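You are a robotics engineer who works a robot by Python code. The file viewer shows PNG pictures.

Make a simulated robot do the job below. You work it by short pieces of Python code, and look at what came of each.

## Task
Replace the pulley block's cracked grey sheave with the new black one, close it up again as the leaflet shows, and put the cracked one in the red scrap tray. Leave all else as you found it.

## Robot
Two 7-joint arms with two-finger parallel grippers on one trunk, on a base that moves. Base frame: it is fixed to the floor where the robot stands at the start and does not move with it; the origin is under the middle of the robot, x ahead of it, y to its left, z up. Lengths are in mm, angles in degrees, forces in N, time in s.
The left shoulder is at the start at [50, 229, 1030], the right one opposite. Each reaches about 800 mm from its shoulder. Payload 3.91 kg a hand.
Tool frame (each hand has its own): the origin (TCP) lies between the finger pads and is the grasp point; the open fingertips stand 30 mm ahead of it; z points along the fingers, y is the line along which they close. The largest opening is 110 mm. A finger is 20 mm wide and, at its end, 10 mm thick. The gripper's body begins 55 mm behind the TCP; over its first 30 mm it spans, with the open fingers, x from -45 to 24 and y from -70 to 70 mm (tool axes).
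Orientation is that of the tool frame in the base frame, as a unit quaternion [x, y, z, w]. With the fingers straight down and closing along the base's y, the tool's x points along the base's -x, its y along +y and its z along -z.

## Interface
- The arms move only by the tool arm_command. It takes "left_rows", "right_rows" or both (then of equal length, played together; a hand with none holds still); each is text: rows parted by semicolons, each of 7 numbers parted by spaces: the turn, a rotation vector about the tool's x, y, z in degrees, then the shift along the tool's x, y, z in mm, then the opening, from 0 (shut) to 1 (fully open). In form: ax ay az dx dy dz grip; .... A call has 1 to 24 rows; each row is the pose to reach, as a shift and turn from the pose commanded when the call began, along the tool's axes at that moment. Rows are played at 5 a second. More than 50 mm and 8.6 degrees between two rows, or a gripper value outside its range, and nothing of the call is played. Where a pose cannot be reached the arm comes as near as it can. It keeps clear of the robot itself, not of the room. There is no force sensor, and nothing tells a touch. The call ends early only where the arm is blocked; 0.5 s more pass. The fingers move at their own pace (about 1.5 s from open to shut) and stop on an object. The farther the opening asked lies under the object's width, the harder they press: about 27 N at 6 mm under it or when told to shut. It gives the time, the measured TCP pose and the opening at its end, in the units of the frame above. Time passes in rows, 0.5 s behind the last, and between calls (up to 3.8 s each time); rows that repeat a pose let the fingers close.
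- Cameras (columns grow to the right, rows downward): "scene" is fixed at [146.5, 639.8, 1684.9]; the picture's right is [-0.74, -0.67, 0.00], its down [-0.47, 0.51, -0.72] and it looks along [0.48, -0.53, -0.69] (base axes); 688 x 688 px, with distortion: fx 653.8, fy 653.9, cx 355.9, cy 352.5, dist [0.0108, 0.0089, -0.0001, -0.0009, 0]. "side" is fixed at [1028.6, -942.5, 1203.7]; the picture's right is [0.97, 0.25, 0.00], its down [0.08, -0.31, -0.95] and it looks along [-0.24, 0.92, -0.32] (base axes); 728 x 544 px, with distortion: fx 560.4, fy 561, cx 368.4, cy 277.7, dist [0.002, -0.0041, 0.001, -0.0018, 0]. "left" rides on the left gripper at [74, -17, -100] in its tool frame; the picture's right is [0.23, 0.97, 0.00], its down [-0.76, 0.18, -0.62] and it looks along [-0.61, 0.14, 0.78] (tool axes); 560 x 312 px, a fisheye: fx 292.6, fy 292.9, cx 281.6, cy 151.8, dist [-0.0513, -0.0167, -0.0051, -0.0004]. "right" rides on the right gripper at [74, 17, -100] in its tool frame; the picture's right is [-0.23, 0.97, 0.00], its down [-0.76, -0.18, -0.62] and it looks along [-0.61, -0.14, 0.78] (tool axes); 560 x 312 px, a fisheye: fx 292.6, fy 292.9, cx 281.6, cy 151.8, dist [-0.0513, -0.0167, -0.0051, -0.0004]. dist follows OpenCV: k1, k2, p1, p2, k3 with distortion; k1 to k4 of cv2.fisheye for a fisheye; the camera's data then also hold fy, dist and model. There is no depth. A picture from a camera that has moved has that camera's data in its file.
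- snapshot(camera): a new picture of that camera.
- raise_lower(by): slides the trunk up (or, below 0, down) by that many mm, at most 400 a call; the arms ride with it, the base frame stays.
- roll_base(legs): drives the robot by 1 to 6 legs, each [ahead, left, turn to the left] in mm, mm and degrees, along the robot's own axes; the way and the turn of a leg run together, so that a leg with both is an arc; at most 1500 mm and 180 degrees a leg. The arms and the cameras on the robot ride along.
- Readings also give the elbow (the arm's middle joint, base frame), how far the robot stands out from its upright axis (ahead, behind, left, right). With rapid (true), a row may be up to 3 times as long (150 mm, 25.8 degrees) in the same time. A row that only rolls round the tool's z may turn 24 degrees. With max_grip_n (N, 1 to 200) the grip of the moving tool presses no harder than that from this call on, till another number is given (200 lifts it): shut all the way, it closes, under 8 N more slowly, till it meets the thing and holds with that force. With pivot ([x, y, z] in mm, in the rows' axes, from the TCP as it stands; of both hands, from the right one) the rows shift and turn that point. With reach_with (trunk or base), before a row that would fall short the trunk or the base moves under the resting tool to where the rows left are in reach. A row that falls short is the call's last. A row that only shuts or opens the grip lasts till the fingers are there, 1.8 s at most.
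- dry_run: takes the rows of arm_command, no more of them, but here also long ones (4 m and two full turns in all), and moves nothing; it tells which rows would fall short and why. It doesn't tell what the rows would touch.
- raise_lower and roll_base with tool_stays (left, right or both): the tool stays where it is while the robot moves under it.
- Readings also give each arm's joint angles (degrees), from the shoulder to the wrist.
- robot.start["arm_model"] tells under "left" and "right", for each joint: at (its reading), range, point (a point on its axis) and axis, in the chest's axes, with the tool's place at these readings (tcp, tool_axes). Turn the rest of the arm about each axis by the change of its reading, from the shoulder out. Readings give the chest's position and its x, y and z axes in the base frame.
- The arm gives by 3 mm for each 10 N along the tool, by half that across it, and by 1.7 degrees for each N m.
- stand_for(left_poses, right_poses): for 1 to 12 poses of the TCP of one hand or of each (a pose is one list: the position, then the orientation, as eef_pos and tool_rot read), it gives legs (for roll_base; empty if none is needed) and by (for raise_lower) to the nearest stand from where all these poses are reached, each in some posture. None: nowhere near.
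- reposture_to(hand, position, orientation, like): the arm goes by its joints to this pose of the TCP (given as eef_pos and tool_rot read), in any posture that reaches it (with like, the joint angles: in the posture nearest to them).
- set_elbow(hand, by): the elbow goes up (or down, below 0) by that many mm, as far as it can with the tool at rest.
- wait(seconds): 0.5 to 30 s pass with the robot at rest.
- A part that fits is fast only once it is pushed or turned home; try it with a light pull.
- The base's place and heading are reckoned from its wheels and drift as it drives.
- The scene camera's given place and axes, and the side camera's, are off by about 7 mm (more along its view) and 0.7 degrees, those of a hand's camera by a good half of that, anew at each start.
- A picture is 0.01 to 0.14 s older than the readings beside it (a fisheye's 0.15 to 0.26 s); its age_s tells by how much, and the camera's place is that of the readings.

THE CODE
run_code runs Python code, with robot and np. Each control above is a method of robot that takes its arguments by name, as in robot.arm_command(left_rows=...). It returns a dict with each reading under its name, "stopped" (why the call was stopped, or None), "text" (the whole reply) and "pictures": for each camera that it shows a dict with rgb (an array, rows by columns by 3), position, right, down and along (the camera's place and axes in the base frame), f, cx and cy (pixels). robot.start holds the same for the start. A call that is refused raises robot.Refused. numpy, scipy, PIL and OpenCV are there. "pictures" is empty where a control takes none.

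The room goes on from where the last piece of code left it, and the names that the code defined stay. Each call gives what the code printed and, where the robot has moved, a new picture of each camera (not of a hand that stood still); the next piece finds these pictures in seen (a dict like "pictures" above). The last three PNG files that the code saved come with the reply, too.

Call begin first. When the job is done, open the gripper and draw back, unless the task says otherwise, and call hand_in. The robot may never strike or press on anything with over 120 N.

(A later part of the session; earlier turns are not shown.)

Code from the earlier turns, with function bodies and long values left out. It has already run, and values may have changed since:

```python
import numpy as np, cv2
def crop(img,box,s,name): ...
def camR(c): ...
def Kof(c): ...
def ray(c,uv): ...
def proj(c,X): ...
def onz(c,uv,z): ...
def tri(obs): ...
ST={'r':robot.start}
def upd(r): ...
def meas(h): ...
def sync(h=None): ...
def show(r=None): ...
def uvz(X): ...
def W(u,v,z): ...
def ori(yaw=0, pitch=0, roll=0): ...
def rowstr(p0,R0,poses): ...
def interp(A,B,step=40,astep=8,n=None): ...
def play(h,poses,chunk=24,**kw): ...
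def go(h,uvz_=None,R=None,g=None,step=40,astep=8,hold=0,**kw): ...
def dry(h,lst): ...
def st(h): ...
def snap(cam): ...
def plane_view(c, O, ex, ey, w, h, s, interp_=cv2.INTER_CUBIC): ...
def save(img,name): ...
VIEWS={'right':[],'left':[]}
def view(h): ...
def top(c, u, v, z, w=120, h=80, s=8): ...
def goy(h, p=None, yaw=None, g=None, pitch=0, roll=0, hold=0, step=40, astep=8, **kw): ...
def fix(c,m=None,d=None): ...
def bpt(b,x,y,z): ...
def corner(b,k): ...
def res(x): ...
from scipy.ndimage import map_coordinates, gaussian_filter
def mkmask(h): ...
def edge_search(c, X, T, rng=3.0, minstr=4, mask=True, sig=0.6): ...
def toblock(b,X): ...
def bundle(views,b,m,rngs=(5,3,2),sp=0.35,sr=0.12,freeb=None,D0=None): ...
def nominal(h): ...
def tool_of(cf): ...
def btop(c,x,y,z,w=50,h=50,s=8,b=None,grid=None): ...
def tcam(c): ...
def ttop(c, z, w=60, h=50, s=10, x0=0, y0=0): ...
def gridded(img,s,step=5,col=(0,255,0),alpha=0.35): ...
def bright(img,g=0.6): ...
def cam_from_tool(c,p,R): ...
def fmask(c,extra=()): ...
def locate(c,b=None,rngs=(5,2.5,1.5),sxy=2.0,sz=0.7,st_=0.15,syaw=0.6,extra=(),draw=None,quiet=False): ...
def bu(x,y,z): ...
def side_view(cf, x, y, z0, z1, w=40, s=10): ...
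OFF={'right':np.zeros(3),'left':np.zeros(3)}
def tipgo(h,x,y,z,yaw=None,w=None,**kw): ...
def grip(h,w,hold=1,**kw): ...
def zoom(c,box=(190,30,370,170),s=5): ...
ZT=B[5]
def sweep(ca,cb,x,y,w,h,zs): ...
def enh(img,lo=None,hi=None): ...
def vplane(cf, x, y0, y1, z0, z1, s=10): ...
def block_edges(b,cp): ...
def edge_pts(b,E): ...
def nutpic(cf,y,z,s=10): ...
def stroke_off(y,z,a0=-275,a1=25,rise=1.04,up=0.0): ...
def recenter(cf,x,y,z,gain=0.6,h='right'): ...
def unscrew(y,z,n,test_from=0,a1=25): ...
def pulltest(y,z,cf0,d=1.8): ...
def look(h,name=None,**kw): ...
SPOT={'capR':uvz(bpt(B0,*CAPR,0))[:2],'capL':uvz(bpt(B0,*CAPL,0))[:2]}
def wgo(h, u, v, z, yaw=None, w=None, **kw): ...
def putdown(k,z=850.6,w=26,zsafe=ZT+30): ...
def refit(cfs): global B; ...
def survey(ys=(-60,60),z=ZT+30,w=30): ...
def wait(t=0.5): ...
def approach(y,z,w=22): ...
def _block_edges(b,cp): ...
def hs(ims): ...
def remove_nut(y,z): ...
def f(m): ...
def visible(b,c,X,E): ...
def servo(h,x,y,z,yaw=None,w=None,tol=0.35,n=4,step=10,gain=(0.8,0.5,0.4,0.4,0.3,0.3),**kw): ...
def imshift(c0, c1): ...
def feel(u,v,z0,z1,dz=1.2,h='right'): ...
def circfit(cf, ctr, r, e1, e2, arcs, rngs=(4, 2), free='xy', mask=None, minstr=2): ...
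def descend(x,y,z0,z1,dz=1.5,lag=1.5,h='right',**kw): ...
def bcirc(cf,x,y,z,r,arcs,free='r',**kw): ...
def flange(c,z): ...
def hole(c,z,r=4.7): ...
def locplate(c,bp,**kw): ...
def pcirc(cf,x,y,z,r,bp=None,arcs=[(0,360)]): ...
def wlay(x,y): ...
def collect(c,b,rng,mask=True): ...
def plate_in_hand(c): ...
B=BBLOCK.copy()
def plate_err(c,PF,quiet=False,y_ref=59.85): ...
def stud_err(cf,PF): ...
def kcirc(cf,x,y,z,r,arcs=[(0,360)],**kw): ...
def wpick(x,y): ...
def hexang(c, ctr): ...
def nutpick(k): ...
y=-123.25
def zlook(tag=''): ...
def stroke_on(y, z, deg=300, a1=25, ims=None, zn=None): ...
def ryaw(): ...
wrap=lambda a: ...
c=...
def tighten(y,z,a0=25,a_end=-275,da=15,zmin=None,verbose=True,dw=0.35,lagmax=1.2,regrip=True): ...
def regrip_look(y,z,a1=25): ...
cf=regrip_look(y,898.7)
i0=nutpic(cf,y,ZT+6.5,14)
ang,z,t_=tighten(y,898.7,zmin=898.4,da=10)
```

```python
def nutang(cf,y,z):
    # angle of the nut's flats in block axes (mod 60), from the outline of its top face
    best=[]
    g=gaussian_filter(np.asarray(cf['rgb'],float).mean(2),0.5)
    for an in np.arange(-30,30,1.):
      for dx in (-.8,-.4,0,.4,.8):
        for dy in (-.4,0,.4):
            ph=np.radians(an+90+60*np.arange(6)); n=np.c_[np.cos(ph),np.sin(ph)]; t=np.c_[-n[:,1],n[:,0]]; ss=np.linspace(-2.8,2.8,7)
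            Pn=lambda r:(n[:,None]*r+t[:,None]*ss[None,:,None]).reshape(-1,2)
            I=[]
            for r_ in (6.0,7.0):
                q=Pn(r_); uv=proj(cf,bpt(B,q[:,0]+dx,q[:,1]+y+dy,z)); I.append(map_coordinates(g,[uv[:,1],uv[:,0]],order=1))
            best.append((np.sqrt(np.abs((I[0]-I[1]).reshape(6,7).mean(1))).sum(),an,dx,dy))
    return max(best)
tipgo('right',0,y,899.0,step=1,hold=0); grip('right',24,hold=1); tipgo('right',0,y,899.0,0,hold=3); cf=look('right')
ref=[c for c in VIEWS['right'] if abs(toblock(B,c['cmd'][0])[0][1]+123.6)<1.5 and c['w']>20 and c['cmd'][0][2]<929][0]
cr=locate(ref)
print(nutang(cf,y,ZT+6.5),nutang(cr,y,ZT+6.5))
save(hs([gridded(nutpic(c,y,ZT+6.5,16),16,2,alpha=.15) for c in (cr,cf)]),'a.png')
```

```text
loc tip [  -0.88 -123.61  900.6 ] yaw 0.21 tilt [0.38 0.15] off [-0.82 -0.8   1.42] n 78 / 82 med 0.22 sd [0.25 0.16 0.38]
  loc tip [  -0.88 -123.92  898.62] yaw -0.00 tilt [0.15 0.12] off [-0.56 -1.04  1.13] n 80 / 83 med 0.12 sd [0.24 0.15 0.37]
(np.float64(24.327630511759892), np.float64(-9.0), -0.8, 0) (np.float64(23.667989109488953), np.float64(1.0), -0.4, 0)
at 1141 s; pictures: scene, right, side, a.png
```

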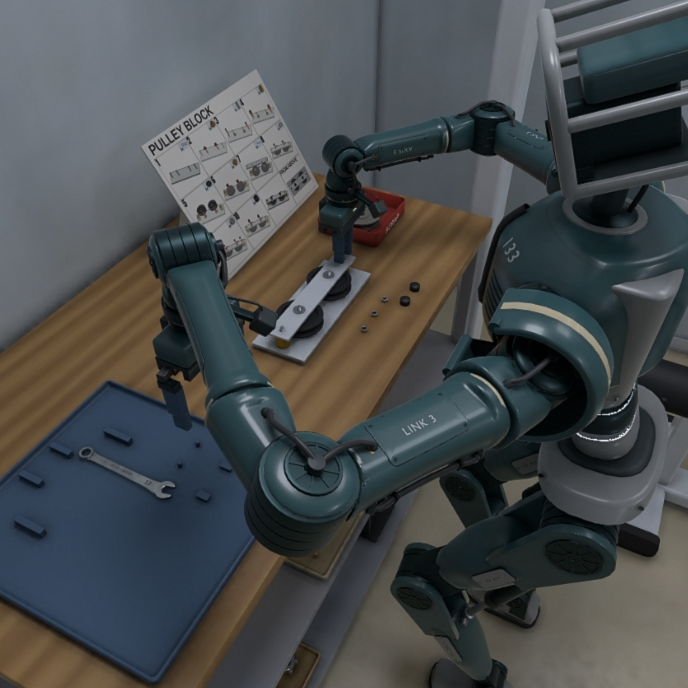

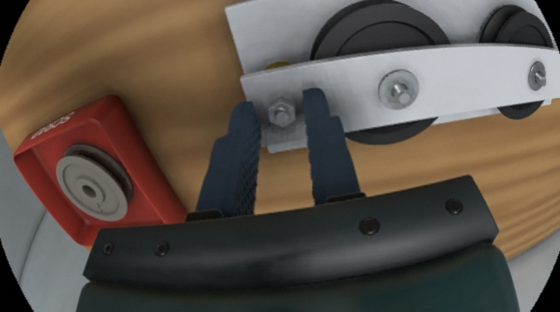

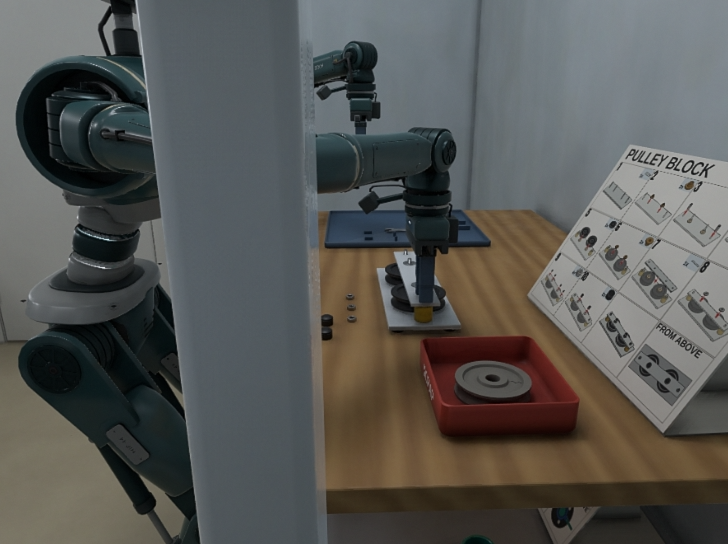

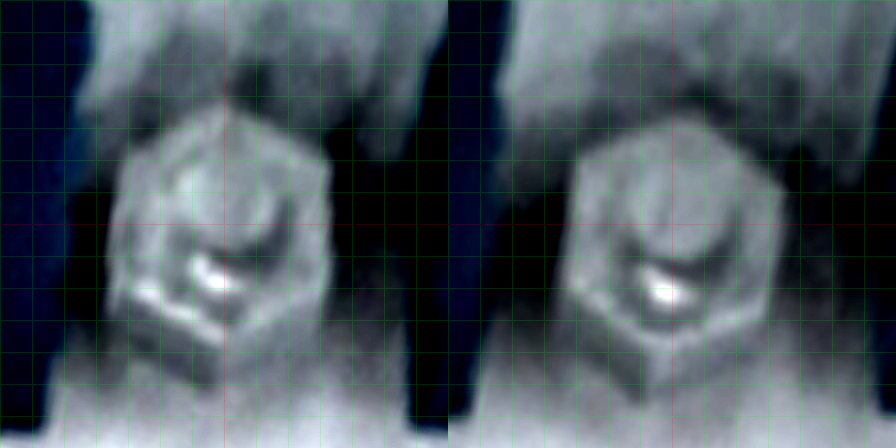

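```python
def retry(y,zt,an,zg):
    tipgo('right',0,y,zg,an,hold=2); recenter(look('right',quiet=True),0,y,zg,0.5); tipgo('right',0,y,zg,an,hold=2)
    a_,z,t_=tighten(y,zg,a0=an,a_end=an-40,da=5,zmin=zg-0.2,dw=0.6)
    tipgo('right',0,y,zg+0.3,step=1,hold=0); grip('right',24,hold=1); tipgo('right',0,y,zg+0.5,0,hold=3); cf=look('right',quiet=True)
    r_=nutang(cf,y,zt+6.5); print('nut angle',r_); return cf,r_[1]
cf,an=retry(y,ZT,-9,898.5)
i0=nutpic(cf,y,ZT+6.5,12)
tipgo('right',0,y,ZT+30,step=8)
p,im=nutpick('n3'); save(hs([i0,im]),'a.png')
```

```text
-14: 0.4/0.6 w12.3 z899.6 | -19: 0.4/0.5 w12.7 z899.4 | -24: 0.2/0.4 w13.4 z899.3
tight at -24
nut angle (np.float64(26.066360565504276), np.float64(-10.0), -0.8, 0)
  hole [ 1.8   0.15 39.6 ] r 4.11 (120, 120, 0.05)
  angle -0.6
  hole [-1.41 -0.81 24.4 ] r 4.10 (120, 120, 0.07)
  angle 0.9 read z 850.7
  hole [-0.05 -0.11 24.4 ] r 4.14 (120, 120, 0.05)
  angle 0.4 read z 850.6
  w 11.9
  w 11.9
at 1163 s; pictures: scene, right, side, a.png
```

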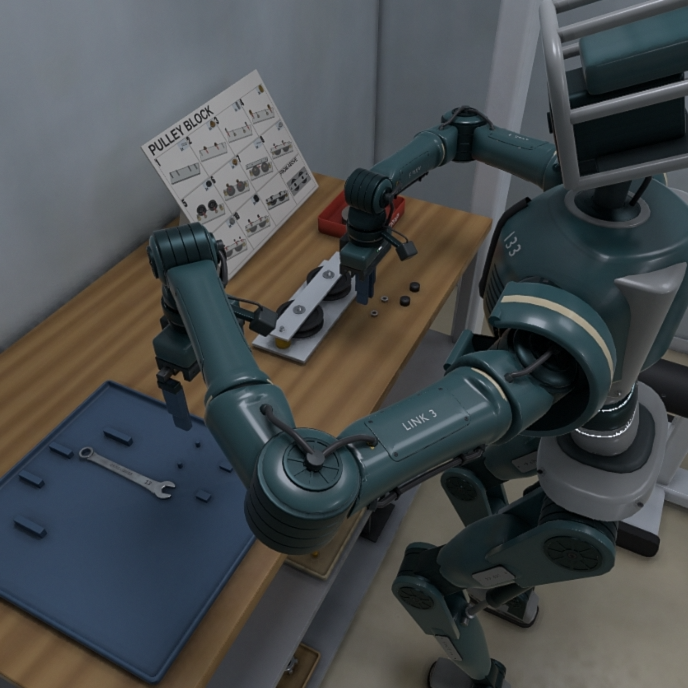

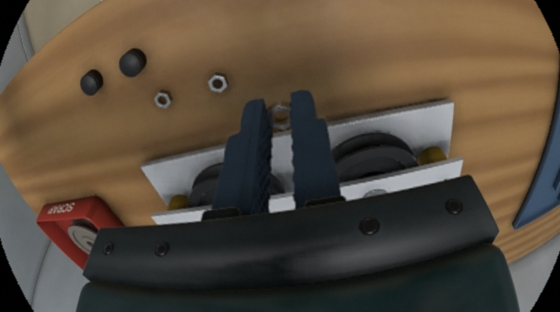

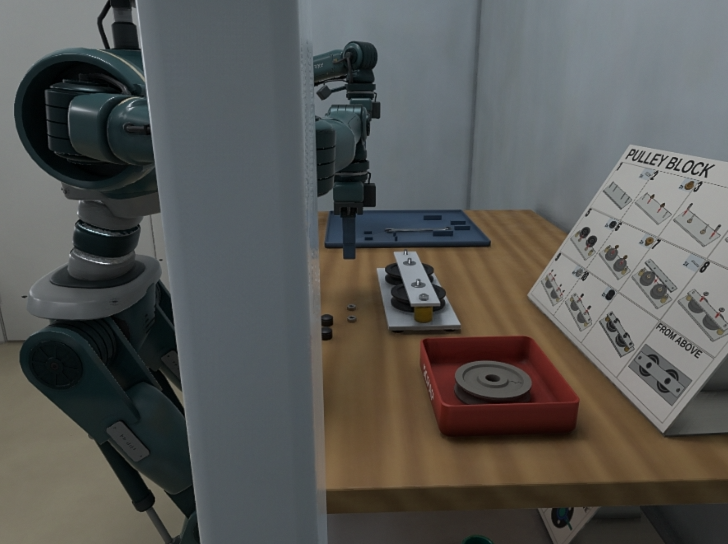

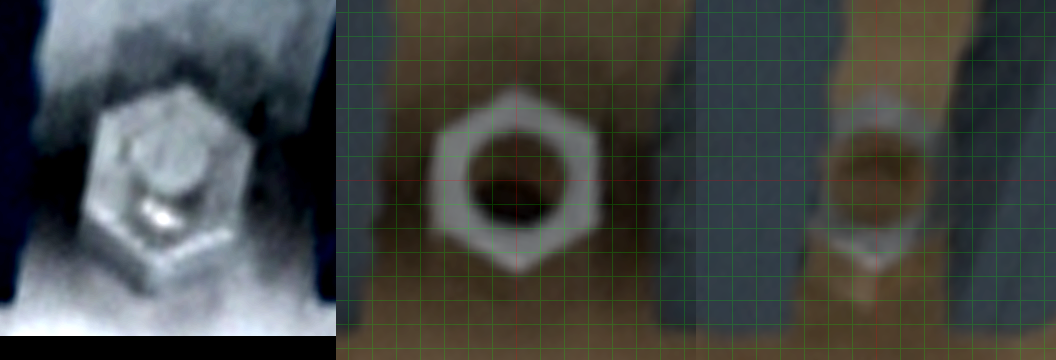

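```python
def start_nut(y,zt):
    tipgo('right',0,y,zt+30,25,hold=3)
    cf=servo('right',-0.3,y,zt+14,n=6,tol=0.35,step=6,quiet=True); print('hover',cf['tip'])
    z,cf=descend(-0.3,y,zt+14,zt+4.5,dz=1.2,lag=2.0); z0=cf['tip'][2]
    tipgo('right',-0.15,y,z0-3.1,-275,hold=3); a_=zlook('end')
    tipgo('right',0,y,a_['tip'][2]+2.1,step=1,hold=3); b_=zlook('pull')
    ok=b_['tip'][2]-a_['tip'][2]<0.6 and a_['tip'][2]<zt+8.6
    print('caught',ok); return ok,a_['tip'][2]
y=123.25
ok,z=start_nut(y,ZT); st('right')
```

```text
hover [ -0.32 122.44 910.44]
cmd 909.3 tip [ -0.27 122.76 910.32] tilt [0.22 0.05] yaw 25.00
cmd 908.1 tip [ -0.54 123.72 909.14] tilt [0.21 0.02] yaw 24.96
cmd 906.9 tip [ -0.49 123.71 907.95] tilt [0.23 0.05] yaw 24.99
cmd 905.7 tip [ -0.79 123.   906.  ] tilt [0.19 0.02] yaw 25.02
cmd 904.5 tip [ -0.56 123.43 905.56] tilt [0.21 0.03] yaw 24.92
cmd 903.3 tip [ -0.77 123.21 904.64] tilt [0.19 0.02] yaw 24.90
cmd 902.1 tip [ -0.67 123.24 904.51] tilt [0.18 0.01] yaw 24.86
lagging
end tip [ -0.22 123.58 902.43] yaw 84.8 cmd z 901.4 read 903.2 w 11.9 sdz 0.22
pull tip [ -0.4  123.66 902.42] yaw 84.9 cmd z 904.5 read 903.2 w 11.9 sdz 0.21
caught True
right t 1184.5 uvz [ 821.89 -158.98  933.2 ] err [-0.26  1.51 -0.4 ] rerr [0.06 0.32 0.  ] w 11.9 q [74.2, 0.5, -72.8, 68.8, -110.8, 99.6, 158.1]
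at 1185 s; pictures: scene, right, side
```

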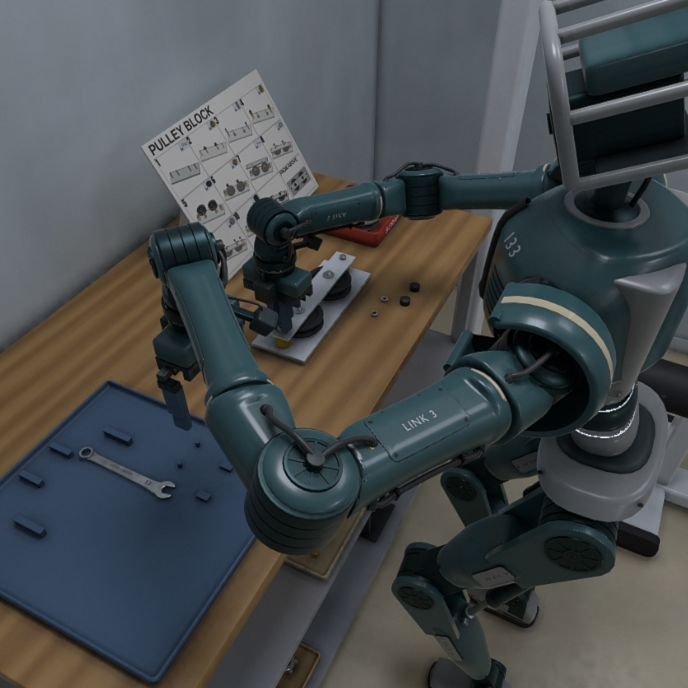

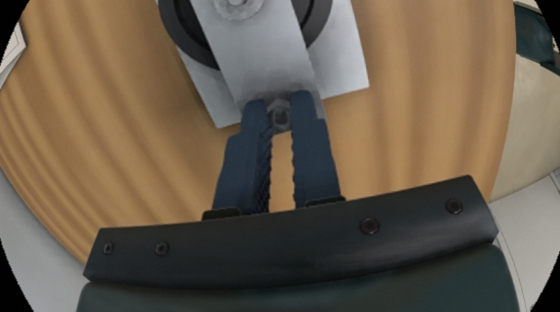

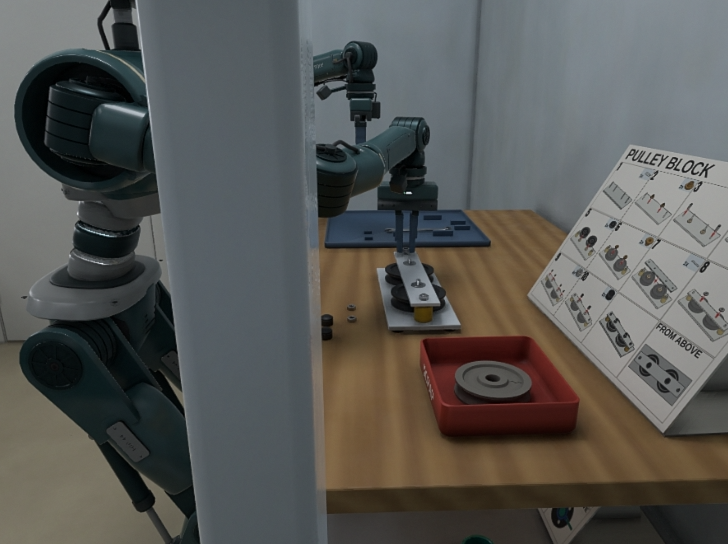

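```python
tipgo('right',0,y,902.6,step=1,hold=0); grip('right',22,hold=1); tipgo('right',0,y,ZT+22,step=5); goy('right',None,25+B[2],hold=2)
print(ST['r']['right_elbow'],ST['r']['chest position'],ST['r']['trunk travel left (down, up)'])
r=upd(robot.set_elbow(hand='right',by=90)); print(r['right_elbow'],r['stopped']); st('right')
cf=servo('right',0,y,ZT+16,n=4,tol=0.5)
cf=servo('right',0,y,903.4,n=3,tol=0.5,step=4); st('right')
z=903.4; ims=[]
for k in range(4): z=stroke_on(y,z,ims=ims)
cf=regrip_look(y,z); ims.append(nutpic(cf,y,z+5.2,8)); save(hs(ims),'a.png'); st('right')
```

```text
[777.0, -214.6, 1141.1] [370.5, -103.7, 1158.5] [-380.0, 123.0]
[777.9, -217.1, 1136.6] None
right t 1192.0 uvz [ 823.17 -159.25  948.1 ] err [1.02 1.23 0.5 ] rerr [ 0.22  0.13 -0.04] w 22.2 q [85.8, 2.4, -87.7, 69.5, -94.6, 90.4, -139.1]
  loc tip [  0.04 123.67 913.11] yaw 24.81 tilt [0.27 0.05] off [-1.18  0.28  1.51] n 67 / 73 med 0.20 sd [0.23 0.28 0.43]
  loc tip [ -0.32 123.55 912.19] yaw 24.86 tilt [0.2 0.1] off [-1.48  0.47  1.06] n 68 / 71 med 0.28 sd [0.29 0.3  0.48]
  loc tip [  0.46 123.04 903.37] yaw 24.82 tilt [0.2  0.04] off [-0.69  0.    1.36] n 70 / 75 med 0.17 sd [0.2  0.26 0.39]
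right t 1194.5 uvz [ 822.14 -159.57  933.2 ] err [0.01 1.25 1.19] rerr [ 0.22  0.13 -0.04] w 22.2 q [84.5, 2.4, -88.6, 69.1, -95.4, 89.0, -139.3]
open tip [  0.51 123.08 903.57] -> tip [ -0.12 124.55 901.97] yaw lag -0.3 w 11.9 11.9 cmd z 902.36
open tip [  0.11 123.07 902.09] -> tip [ -0.13 124.11 900.32] yaw lag 0.2 w 12.5 12.5 cmd z 901.32
open tip [ -0.32 123.06 900.59] -> tip [ -0.28 123.68 899.19] yaw lag 0.3 w 12.2 12.2 cmd z 900.28
open tip [ -0.02 123.16 900.16] -> tip [ -0.24 124.04 898.5 ] yaw lag 0.4 w 12.1 12.1 cmd z 899.23
open tip [ -0.22 122.89 899.48]
right t 1257.6 uvz [ 821.81 -161.04  929.8 ] err [-0.48  0.03  1.1 ] rerr [-0.1  -0.24  0.32] w 22.2 q [85.2, 2.4, -90.4, 69.5, -94.4, 87.6, -139.1]
at 1258 s; pictures: scene, right, side, a.png
```

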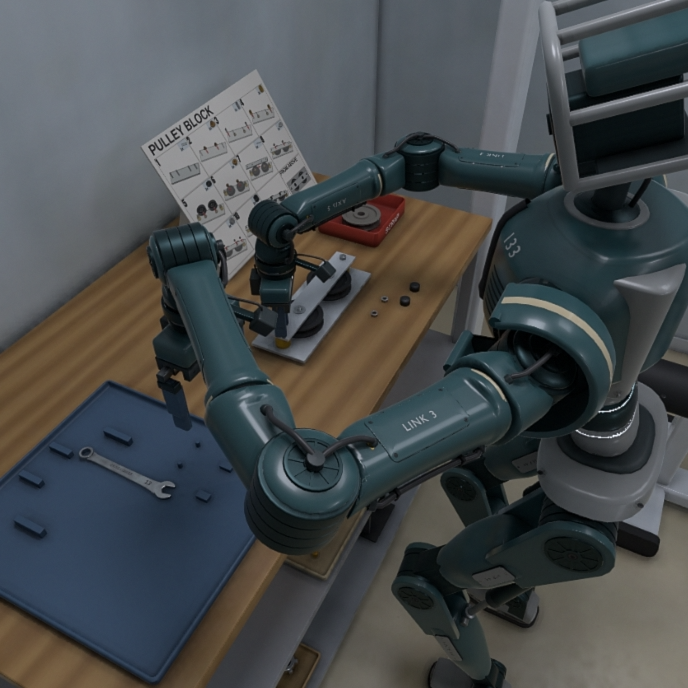

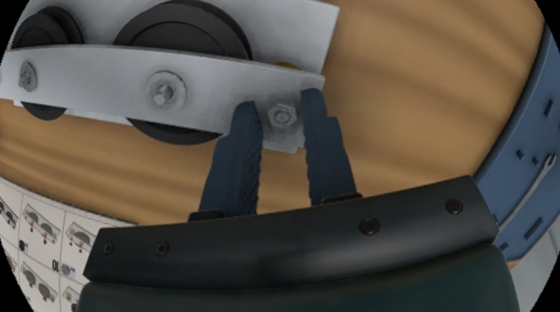

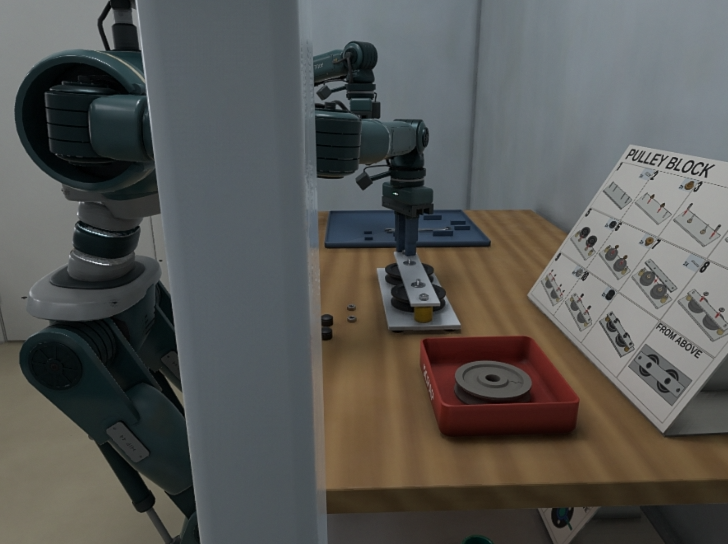

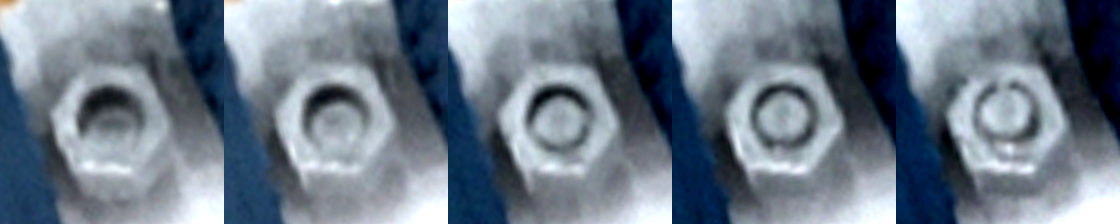

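```python
def finish(y,zt,z):
    ims=[]; tot=0
    for k in range(4):
        a_,z,t_=tighten(y,z,zmin=zt+2.1,da=20 if k==0 else 10,dw=0.6); tot+=25-a_
        if t_: break
        cf=regrip_look(y,z); ims.append(nutpic(cf,y,zt+6.5,10))
    tipgo('right',0,y,zt+2.5,step=1,hold=0); grip('right',24,hold=1); tipgo('right',0,y,zt+2.6,0,hold=3); cf=look('right',quiet=True)
    an=nutang(cf,y,zt+6.5)[1]; print('turned',tot,'nut angle',an); ims.append(nutpic(cf,y,zt+6.5,10))
    cf,an2=retry(y,zt,min(an,25),zt+2.1); ims.append(nutpic(cf,y,zt+6.5,10))
    tipgo('right',0,y,zt+28,step=8)
    return ims
tipgo('right',0,y,899.7,step=1,hold=1)
ims=finish(y,ZT,899.7); save(hs(ims),'a.png')
```

```text
5: 0.0/-0.0 w12.3 z899.2 | -15: -0.0/0.0 w12.3 z899.7 | -35: 0.1/-0.1 w12.3 z898.8 | -55: 0.1/-0.2 w12.3 z898.7 | -75: 0.0/-0.1 w12.3 z898.8 | -95: 0.1/0.0 w12.3 z898.8 | -115: -0.2/-0.4 w12.3 z898.4 | -135: -0.0/-0.1 w12.3 z898.3 | -155: -0.3/-0.2 w12.3 z897.9 | -175: -0.1/-0.0 w12.3 z898.6 | -195: 0.1/0.0 w12.3 z898.5 | -215: 0.3/0.1 w12.3 z898.5 | -235: -0.0/0.1 w12.3 z898.4 | -255: -0.4/0.0 w12.6 z898.1 | -275: -0.3/0.0 w12.6 z897.7
open tip [ -0.22 123.5  898.81]
15: 0.3/0.3 w12.1 z898.7 | 5: 0.2/-0.0 w12.2 z898.4 | -5: 0.7/0.5 w12.2 z898.5 | -15: 0.3/0.3 w12.8 z898.9
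tight at -15
turned 340 nut angle -9.0
-14: 0.5/0.5 w12.5 z898.1 | -19: 0.4/0.4 w12.7 z897.7 | -24: -0.3/0.2 w13.1 z897.8
tight at -24.0
nut angle (np.float64(26.24867063404643), np.float64(-10.0), -0.8, 0)
at 1305 s; pictures: scene, right, side, a.png
```

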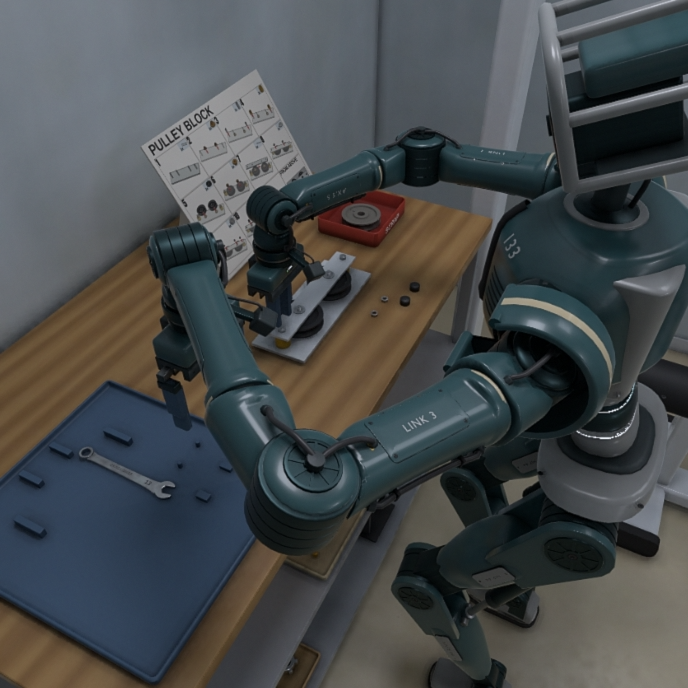

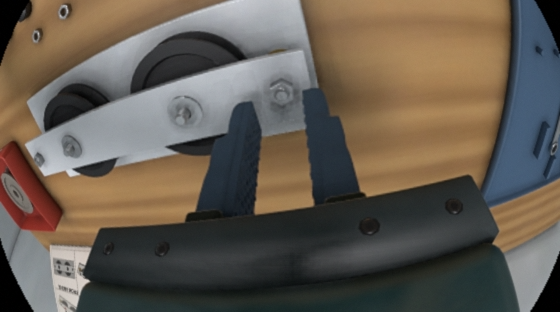

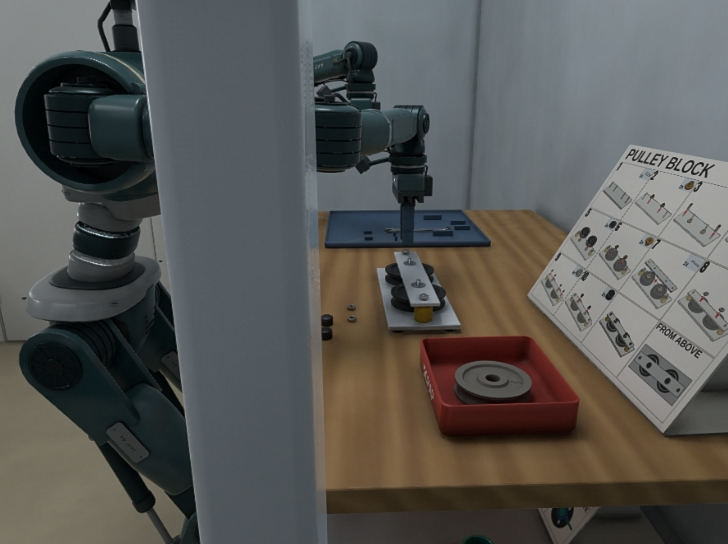

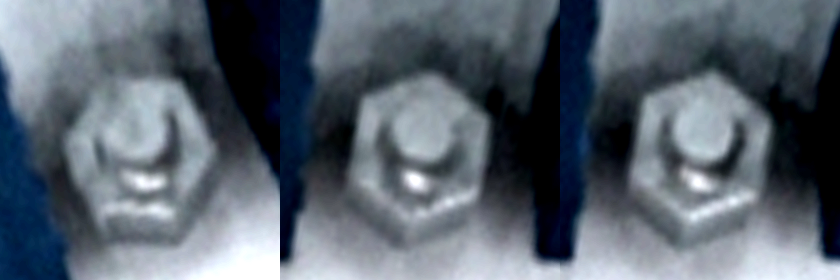

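```python
p,im=nutpick('n1'); save(im,'a.png')
y=-60.15
ok,z=start_nut(y,ZT+2); st('right')
```

```text
hole [-0.33  0.43 39.3 ] r 4.11 (120, 120, 0.05)
  angle -0.1
  hole [-0.18 -0.57 24.4 ] r 4.14 (120, 120, 0.09)
  angle -0.1 read z 850.8
  w 12.4
  w 12.4
hover [ -0.05 -58.98 912.09]
cmd 911.3 tip [  0.04 -59.08 912.02] tilt [ 0.44 -0.06] yaw 24.78
cmd 910.1 tip [  0.03 -59.1  910.89] tilt [ 0.45 -0.06] yaw 24.76
cmd 908.9 tip [  0.07 -59.18 909.75] tilt [ 0.44 -0.06] yaw 24.79
cmd 907.7 tip [  0.25 -59.46 908.84] tilt [ 0.49 -0.11] yaw 24.76
cmd 906.5 tip [  0.28 -59.67 908.67] tilt [ 0.62 -0.09] yaw 24.76
lagging
end tip [ -0.59 -59.37 904.41] yaw 85.0 cmd z 905.6 read 905.2 w 12.4 sdz 0.23
pull tip [ -0.62 -59.37 904.45] yaw 85.0 cmd z 906.5 read 905.2 w 12.4 sdz 0.23
caught True
right t 1334.6 uvz [ 825.32 -342.82  935.2 ] err [-0.05  0.51 -0.95] rerr [-0.13  0.19  0.  ] w 12.4 q [76.8, 31.7, -76.8, 90.1, -101.1, 96.3, 150.5]
at 1335 s; pictures: scene, right, side, a.png
```

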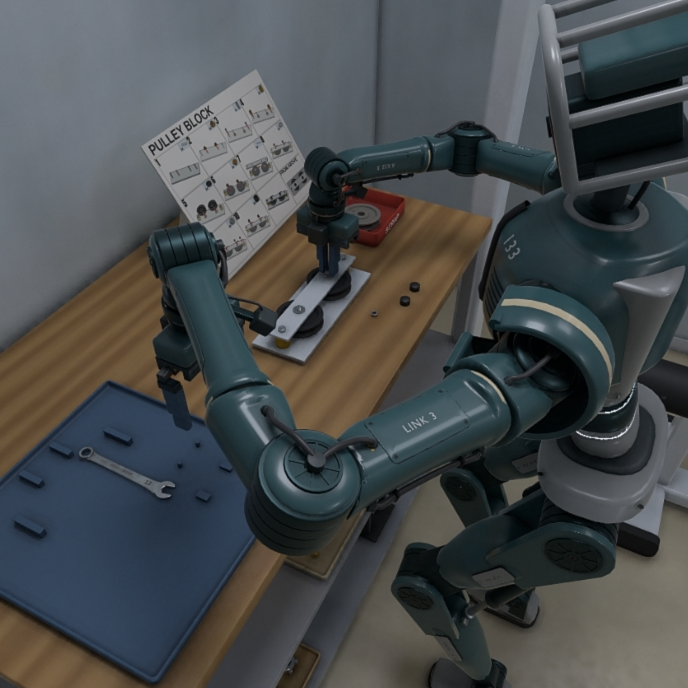

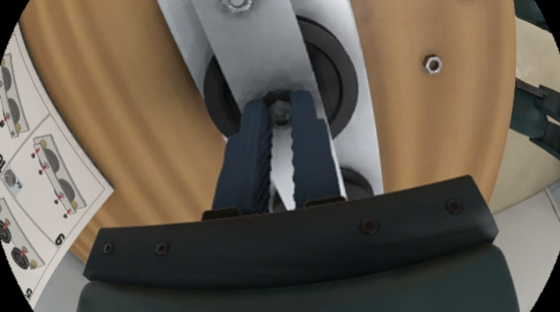

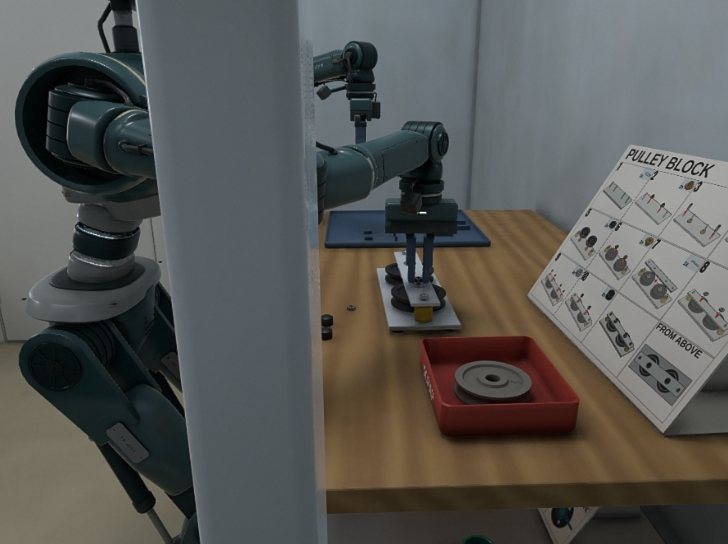

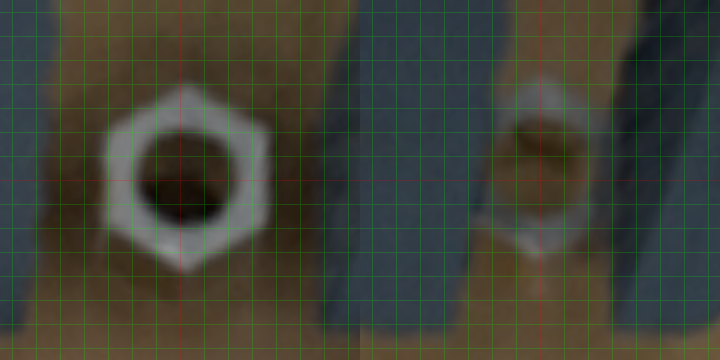

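```python
tipgo('right',0,y,904.8,step=1,hold=0); grip('right',22,hold=1)
z=905.6; ims=[]
for k in range(4): z=stroke_on(y,z,ims=ims)
cf=regrip_look(y,z); ims.append(nutpic(cf,y,z+5.2,8)); save(hs(ims),'a.png'); st('right'); print(nutang(cf,y,z+5.6))
```

```text
open tip [ -0.49 -60.04 904.86] -> tip [ -0.55 -59.04 903.41] yaw lag 0.3 w 12.2 12.2 cmd z 904.56
open tip [  0.36 -60.27 904.3 ] -> tip [ -0.5  -59.36 902.51] yaw lag 0.3 w 12.4 12.4 cmd z 903.52
open tip [ -0.18 -59.67 903.47] -> tip [ -0.51 -58.64 901.61] yaw lag 0.6 w 12.2 12.2 cmd z 902.48
open tip [  0.98 -60.69 902.63] -> tip [ -0.34 -58.99 901.1 ] yaw lag 0.5 w 12.1 12.1 cmd z 901.43
open tip [  0.17 -60.5  901.9 ]
right t 1401.1 uvz [ 825.39 -342.95  930.8 ] err [-0.15  1.13 -1.11] rerr [0.23 0.02 0.32] w 22.3 q [83.8, 32.7, -87.8, 90.2, -95.3, 88.7, -148.9]
(np.float64(23.50600377717174), np.float64(24.0), -0.8, 0.4)
at 1401 s; pictures: scene, right, side, a.png
```

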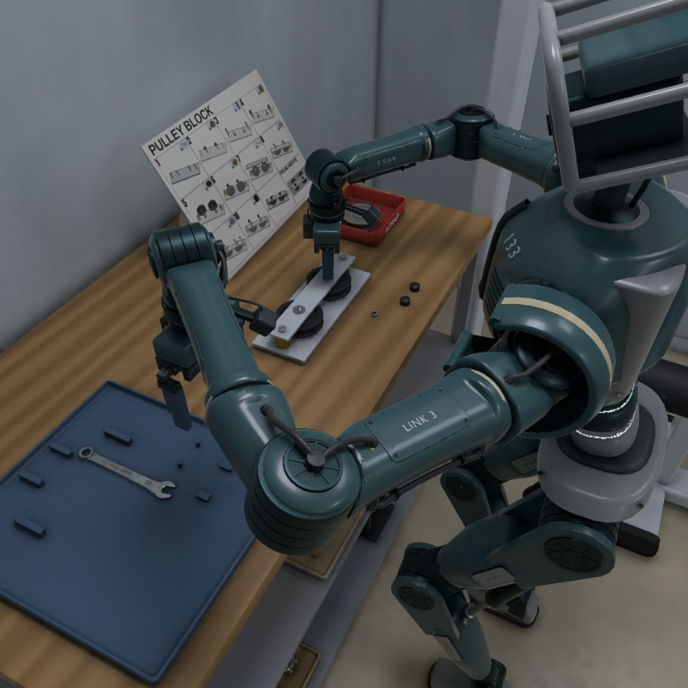

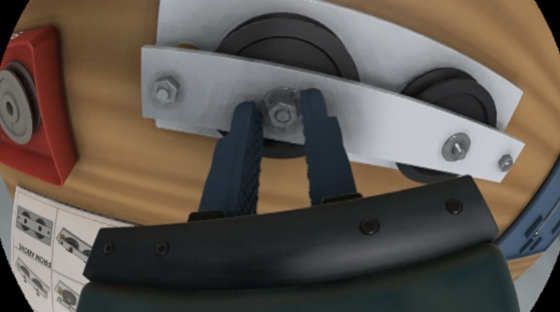

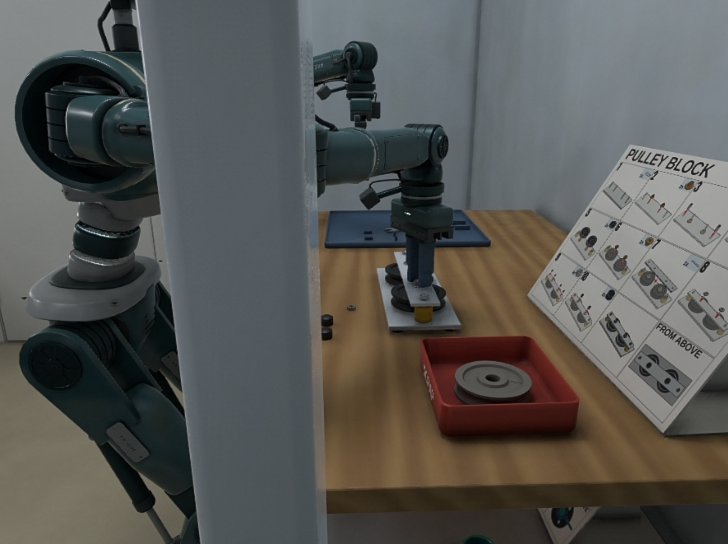

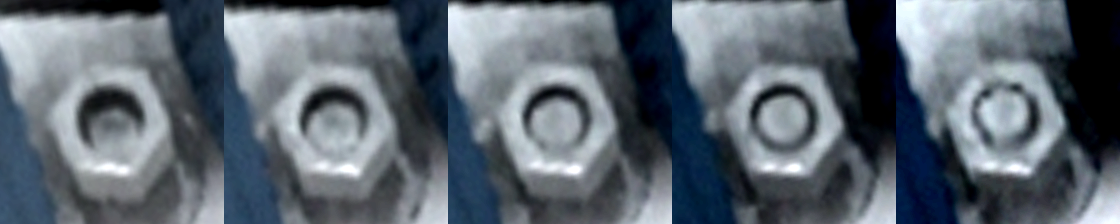

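```python
tipgo('right',0,y,901.7,step=1,hold=1)
ims=finish(y,ZT+2,901.7); save(hs(ims),'a.png')
```

```text
5: -0.1/-0.0 w12.0 z902.6 | -15: -0.1/0.0 w12.0 z902.7 | -35: -0.1/-0.1 w12.0 z901.6 | -55: 0.0/-0.1 w12.0 z901.5 | -75: 0.5/0.4 w12.0 z901.7 | -95: 0.1/0.0 w12.0 z901.6 | -115: 0.0/-0.2 w12.0 z901.6 | -135: -0.2/-0.1 w12.0 z901.8 | -155: -0.1/-0.3 w12.0 z901.7 | -175: -0.1/-0.2 w12.0 z901.4 | -195: -0.0/-0.2 w12.0 z901.2 | -215: 0.2/0.4 w12.0 z900.9 | -235: 0.0/0.2 w12.0 z901.0 | -255: -0.1/0.1 w12.0 z900.8 | -275: -0.1/-0.2 w12.0 z900.3
open tip [  0.12 -60.12 900.51]
15: -0.3/-0.2 w12.4 z900.5 | 5: -0.1/-0.0 w12.4 z900.9 | -5: 0.1/0.1 w12.4 z901.1 | -15: -0.1/0.0 w12.4 z901.1 | -25: -0.1/0.1 w12.4 z901.2 | -35: 0.3/0.1 w12.4 z899.9 | -45: 0.2/0.1 w12.4 z899.9 | -55: 0.1/0.1 w12.4 z899.9 | -65: 0.1/-0.0 w12.4 z900.1 | -75: 0.4/0.1 w12.3 z900.1 | -85: 0.5/0.1 w12.3 z900.1 | -95: 0.3/0.2 w12.3 z900.2 | -105: 0.5/0.4 w12.3 z900.4 | -115: 0.4/0.2 w12.4 z900.3 | -125: 0.4/0.3 w12.4 z900.2 | -135: 0.1/0.0 w12.7 z900.7 | -145: 0.3/0.3 w13.5 z900.9
tight at -145
turned 470 nut angle -10.0
-15: 0.1/0.1 w12.3 z901.0 | -20: 0.3/0.3 w12.6 z900.8 | -25: -0.0/0.1 w12.8 z901.0
tight at -25.0
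nut angle (np.float64(22.60613447110954), np.float64(-17.0), -0.8, 0.4)
at 1468 s; pictures: scene, right, side, a.png
```

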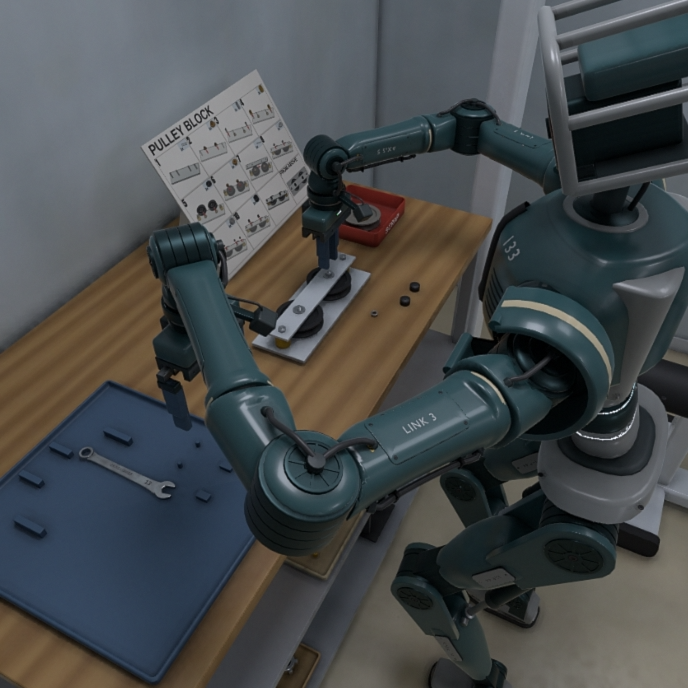

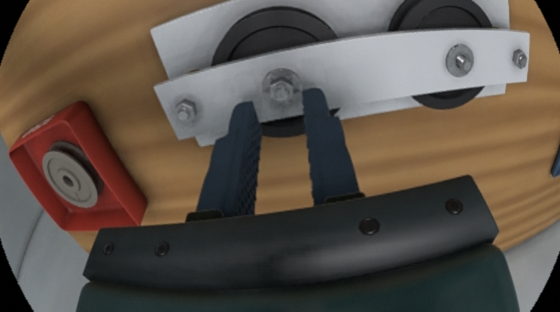

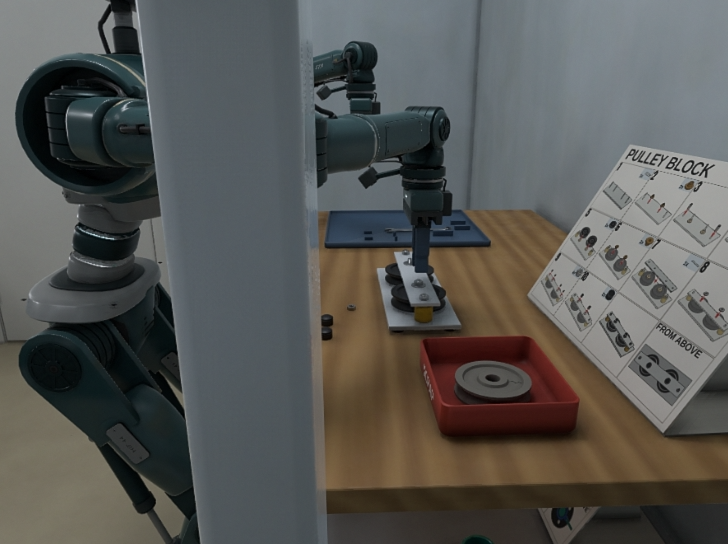

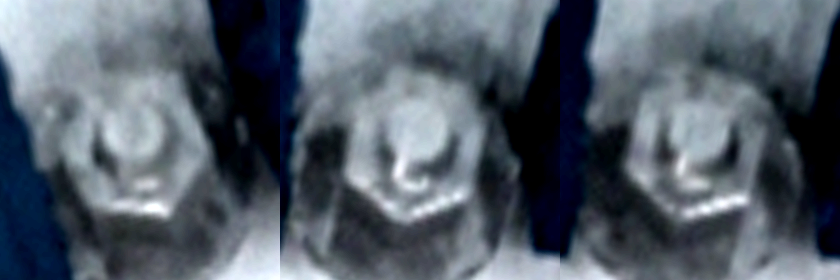

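```python
print(SPOT, OFF, ZT)
st('right')
```

```text
{'capR': array([ 675.89, -435.97]), 'capL': array([ 674.91, -385.98]), 'n0': array([ 715.69, -425.19]), 'n1': array([ 714.71, -375.2 ]), 'n2': array([ 713.73, -325.21]), 'n3': array([ 712.75, -275.22]), 'new': array([ 700., -150.]), 'plate': array([ 932., -300.]), 'bush': array([ 670., -315.]), 'scrap': array([ 881.5, -611. ])} {'right': array([-1.13,  0.2 , -0.13]), 'left': array([0., 0., 0.])} 896.5272028718357
right t 1467.8 uvz [ 823.99 -344.51  956.6 ] err [-1.41 -0.34 -0.06] rerr [ 0.13  0.1  -0.14] w 23.9 q [86.7, 32.7, -86.6, 90.2, -92.7, 91.5, -123.5]
at 1468 s; pictures: none, as the robot has not moved
```

```python
y=-60.15
tipgo('right',0,y,ZT+14,0,w=24,step=6,hold=2)
tipgo('right',0,y,ZT+4.3,0,step=3,hold=3)
cf=look('right'); r_=nutang(cf,y,ZT+8.5); print(r_, nutang(cf,y,ZT+6.5))
im0=nutpic(cf,y,ZT+8.5,10)
cf,an2=retry(y,ZT+2,-17,ZT+4.1)
im1=nutpic(cf,y,ZT+8.5,10)
save(hs([im0,im1]),'a.png')
```

```text
loc tip [  0.21 -60.98 901.39] yaw -0.16 tilt [0.22 0.12] off [-1.02 -0.69  0.44] n 101 / 105 med 0.17 sd [0.25 0.31 0.33]
(np.float64(22.38780082753342), np.float64(-16.0), -0.8, 0.4) (np.float64(22.726598262601044), np.float64(-15.0), 0, 0)
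-22: 0.4/0.3 w12.5 z900.4 | -27: 0.1/0.2 w12.9 z900.5
tight at -27
nut angle (np.float64(24.755986096414034), np.float64(-21.0), -0.8, 0.4)
at 1479 s; pictures: scene, right, side, a.png
```

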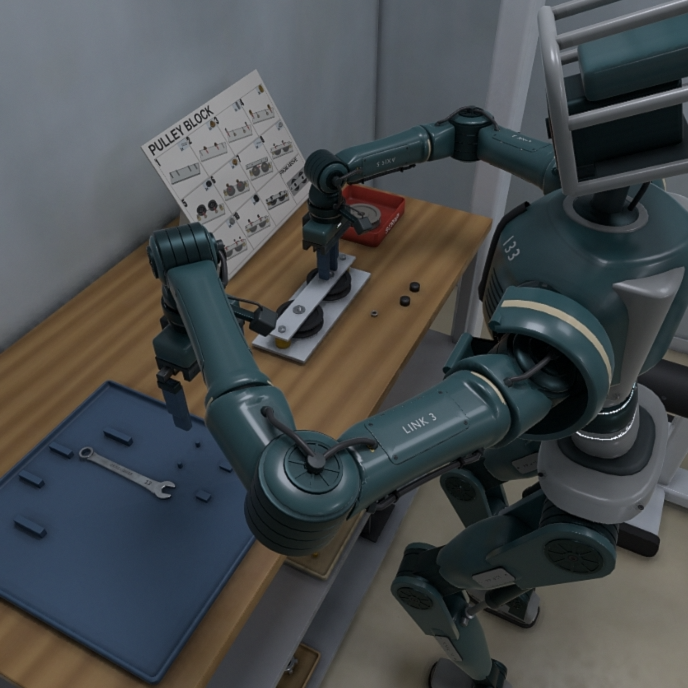

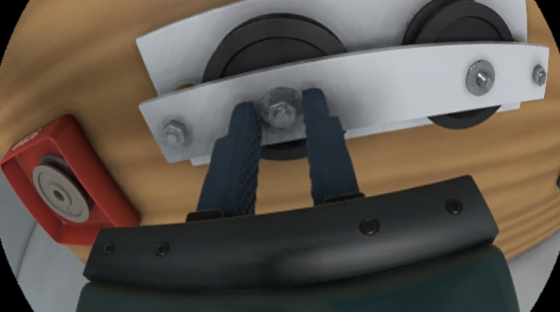

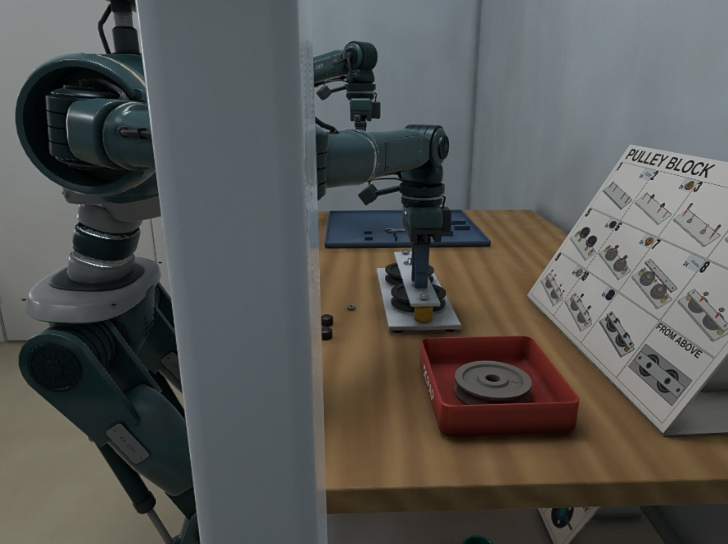

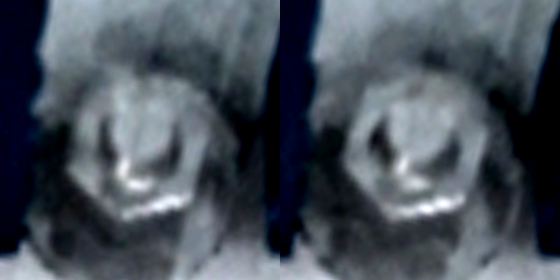

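```python
ims=[im1]
an=an2
for k in range(2):
    cf,an=retry(y,ZT+2,an,ZT+4.1)
    ims.append(nutpic(cf,y,ZT+8.5,10))
save(hs(ims),'a.png')
```

```text
-26: 0.6/0.6 w12.3 z900.6 | -31: 0.4/0.1 w12.9 z899.4 | -36: 0.7/0.3 w12.8 z899.3 | -41: 0.2/-0.0 w13.5 z899.5
tight at -41.0
nut angle (np.float64(22.91804822445642), np.float64(-27.0), -0.8, 0.4)
-32: 0.9/0.6 w12.4 z899.3 | -37: 0.3/0.2 w12.4 z899.3 | -42: 0.6/0.5 w13.2 z899.4
tight at -42.0
nut angle (np.float64(24.50756335119011), np.float64(-29.0), -0.8, 0.4)
at 1499 s; pictures: scene, side, a.png
```

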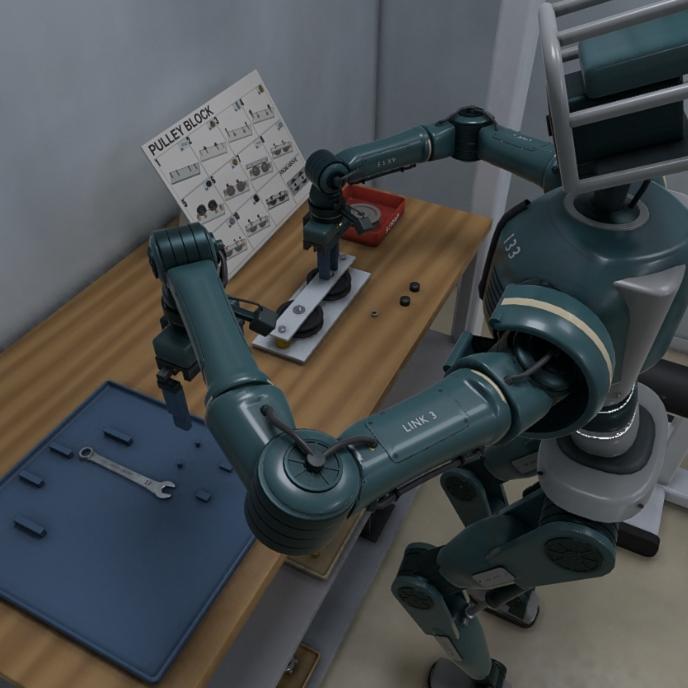

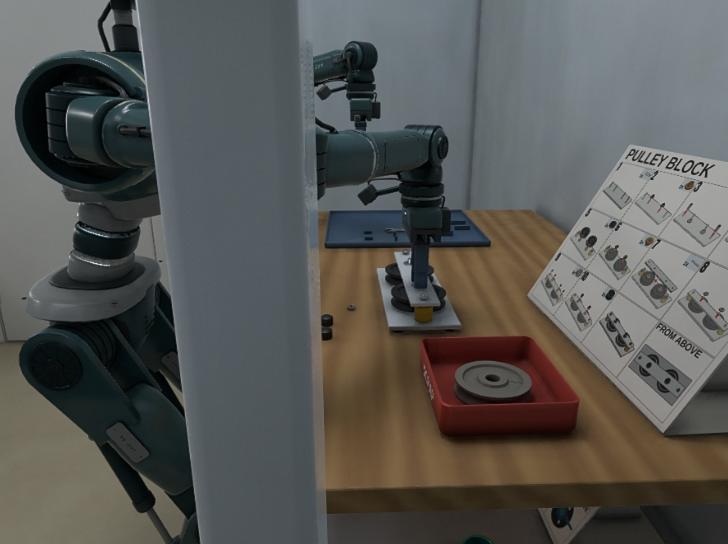

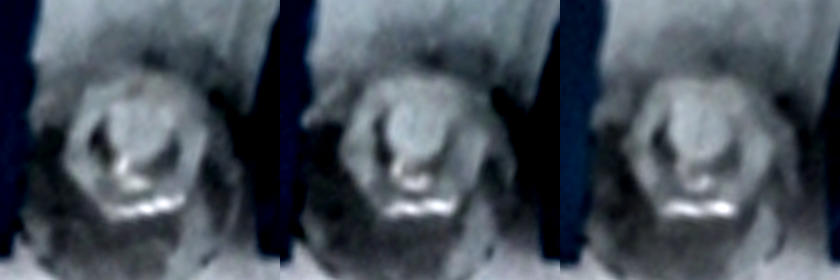

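```python
tipgo('right',0,-60.15,ZT+30,0,step=8)
p,im=nutpick('n2'); save(im,'a.png'); print(p); st('right')
```

```text
hole [-1.95 -0.98 40.1 ] r 4.11 (120, 120, 0.06)
  angle -0.3
  hole [ 0.27  0.61 24.4 ] r 4.12 (120, 120, 0.09)
  angle 1.6 read z 850.2
  w 12.0
  w 12.0
[ 0.27  0.61 24.4 ]
right t 1513.9 uvz [ 714.76 -326.65  954.8 ] err [-0.92 -0.57 -1.73] rerr [ 0.    0.   -0.08] w 12.0 q [86.0, 38.9, -86.5, 116.3, -92.4, 92.3, -102.4]
at 1514 s; pictures: scene, right, side, a.png
```

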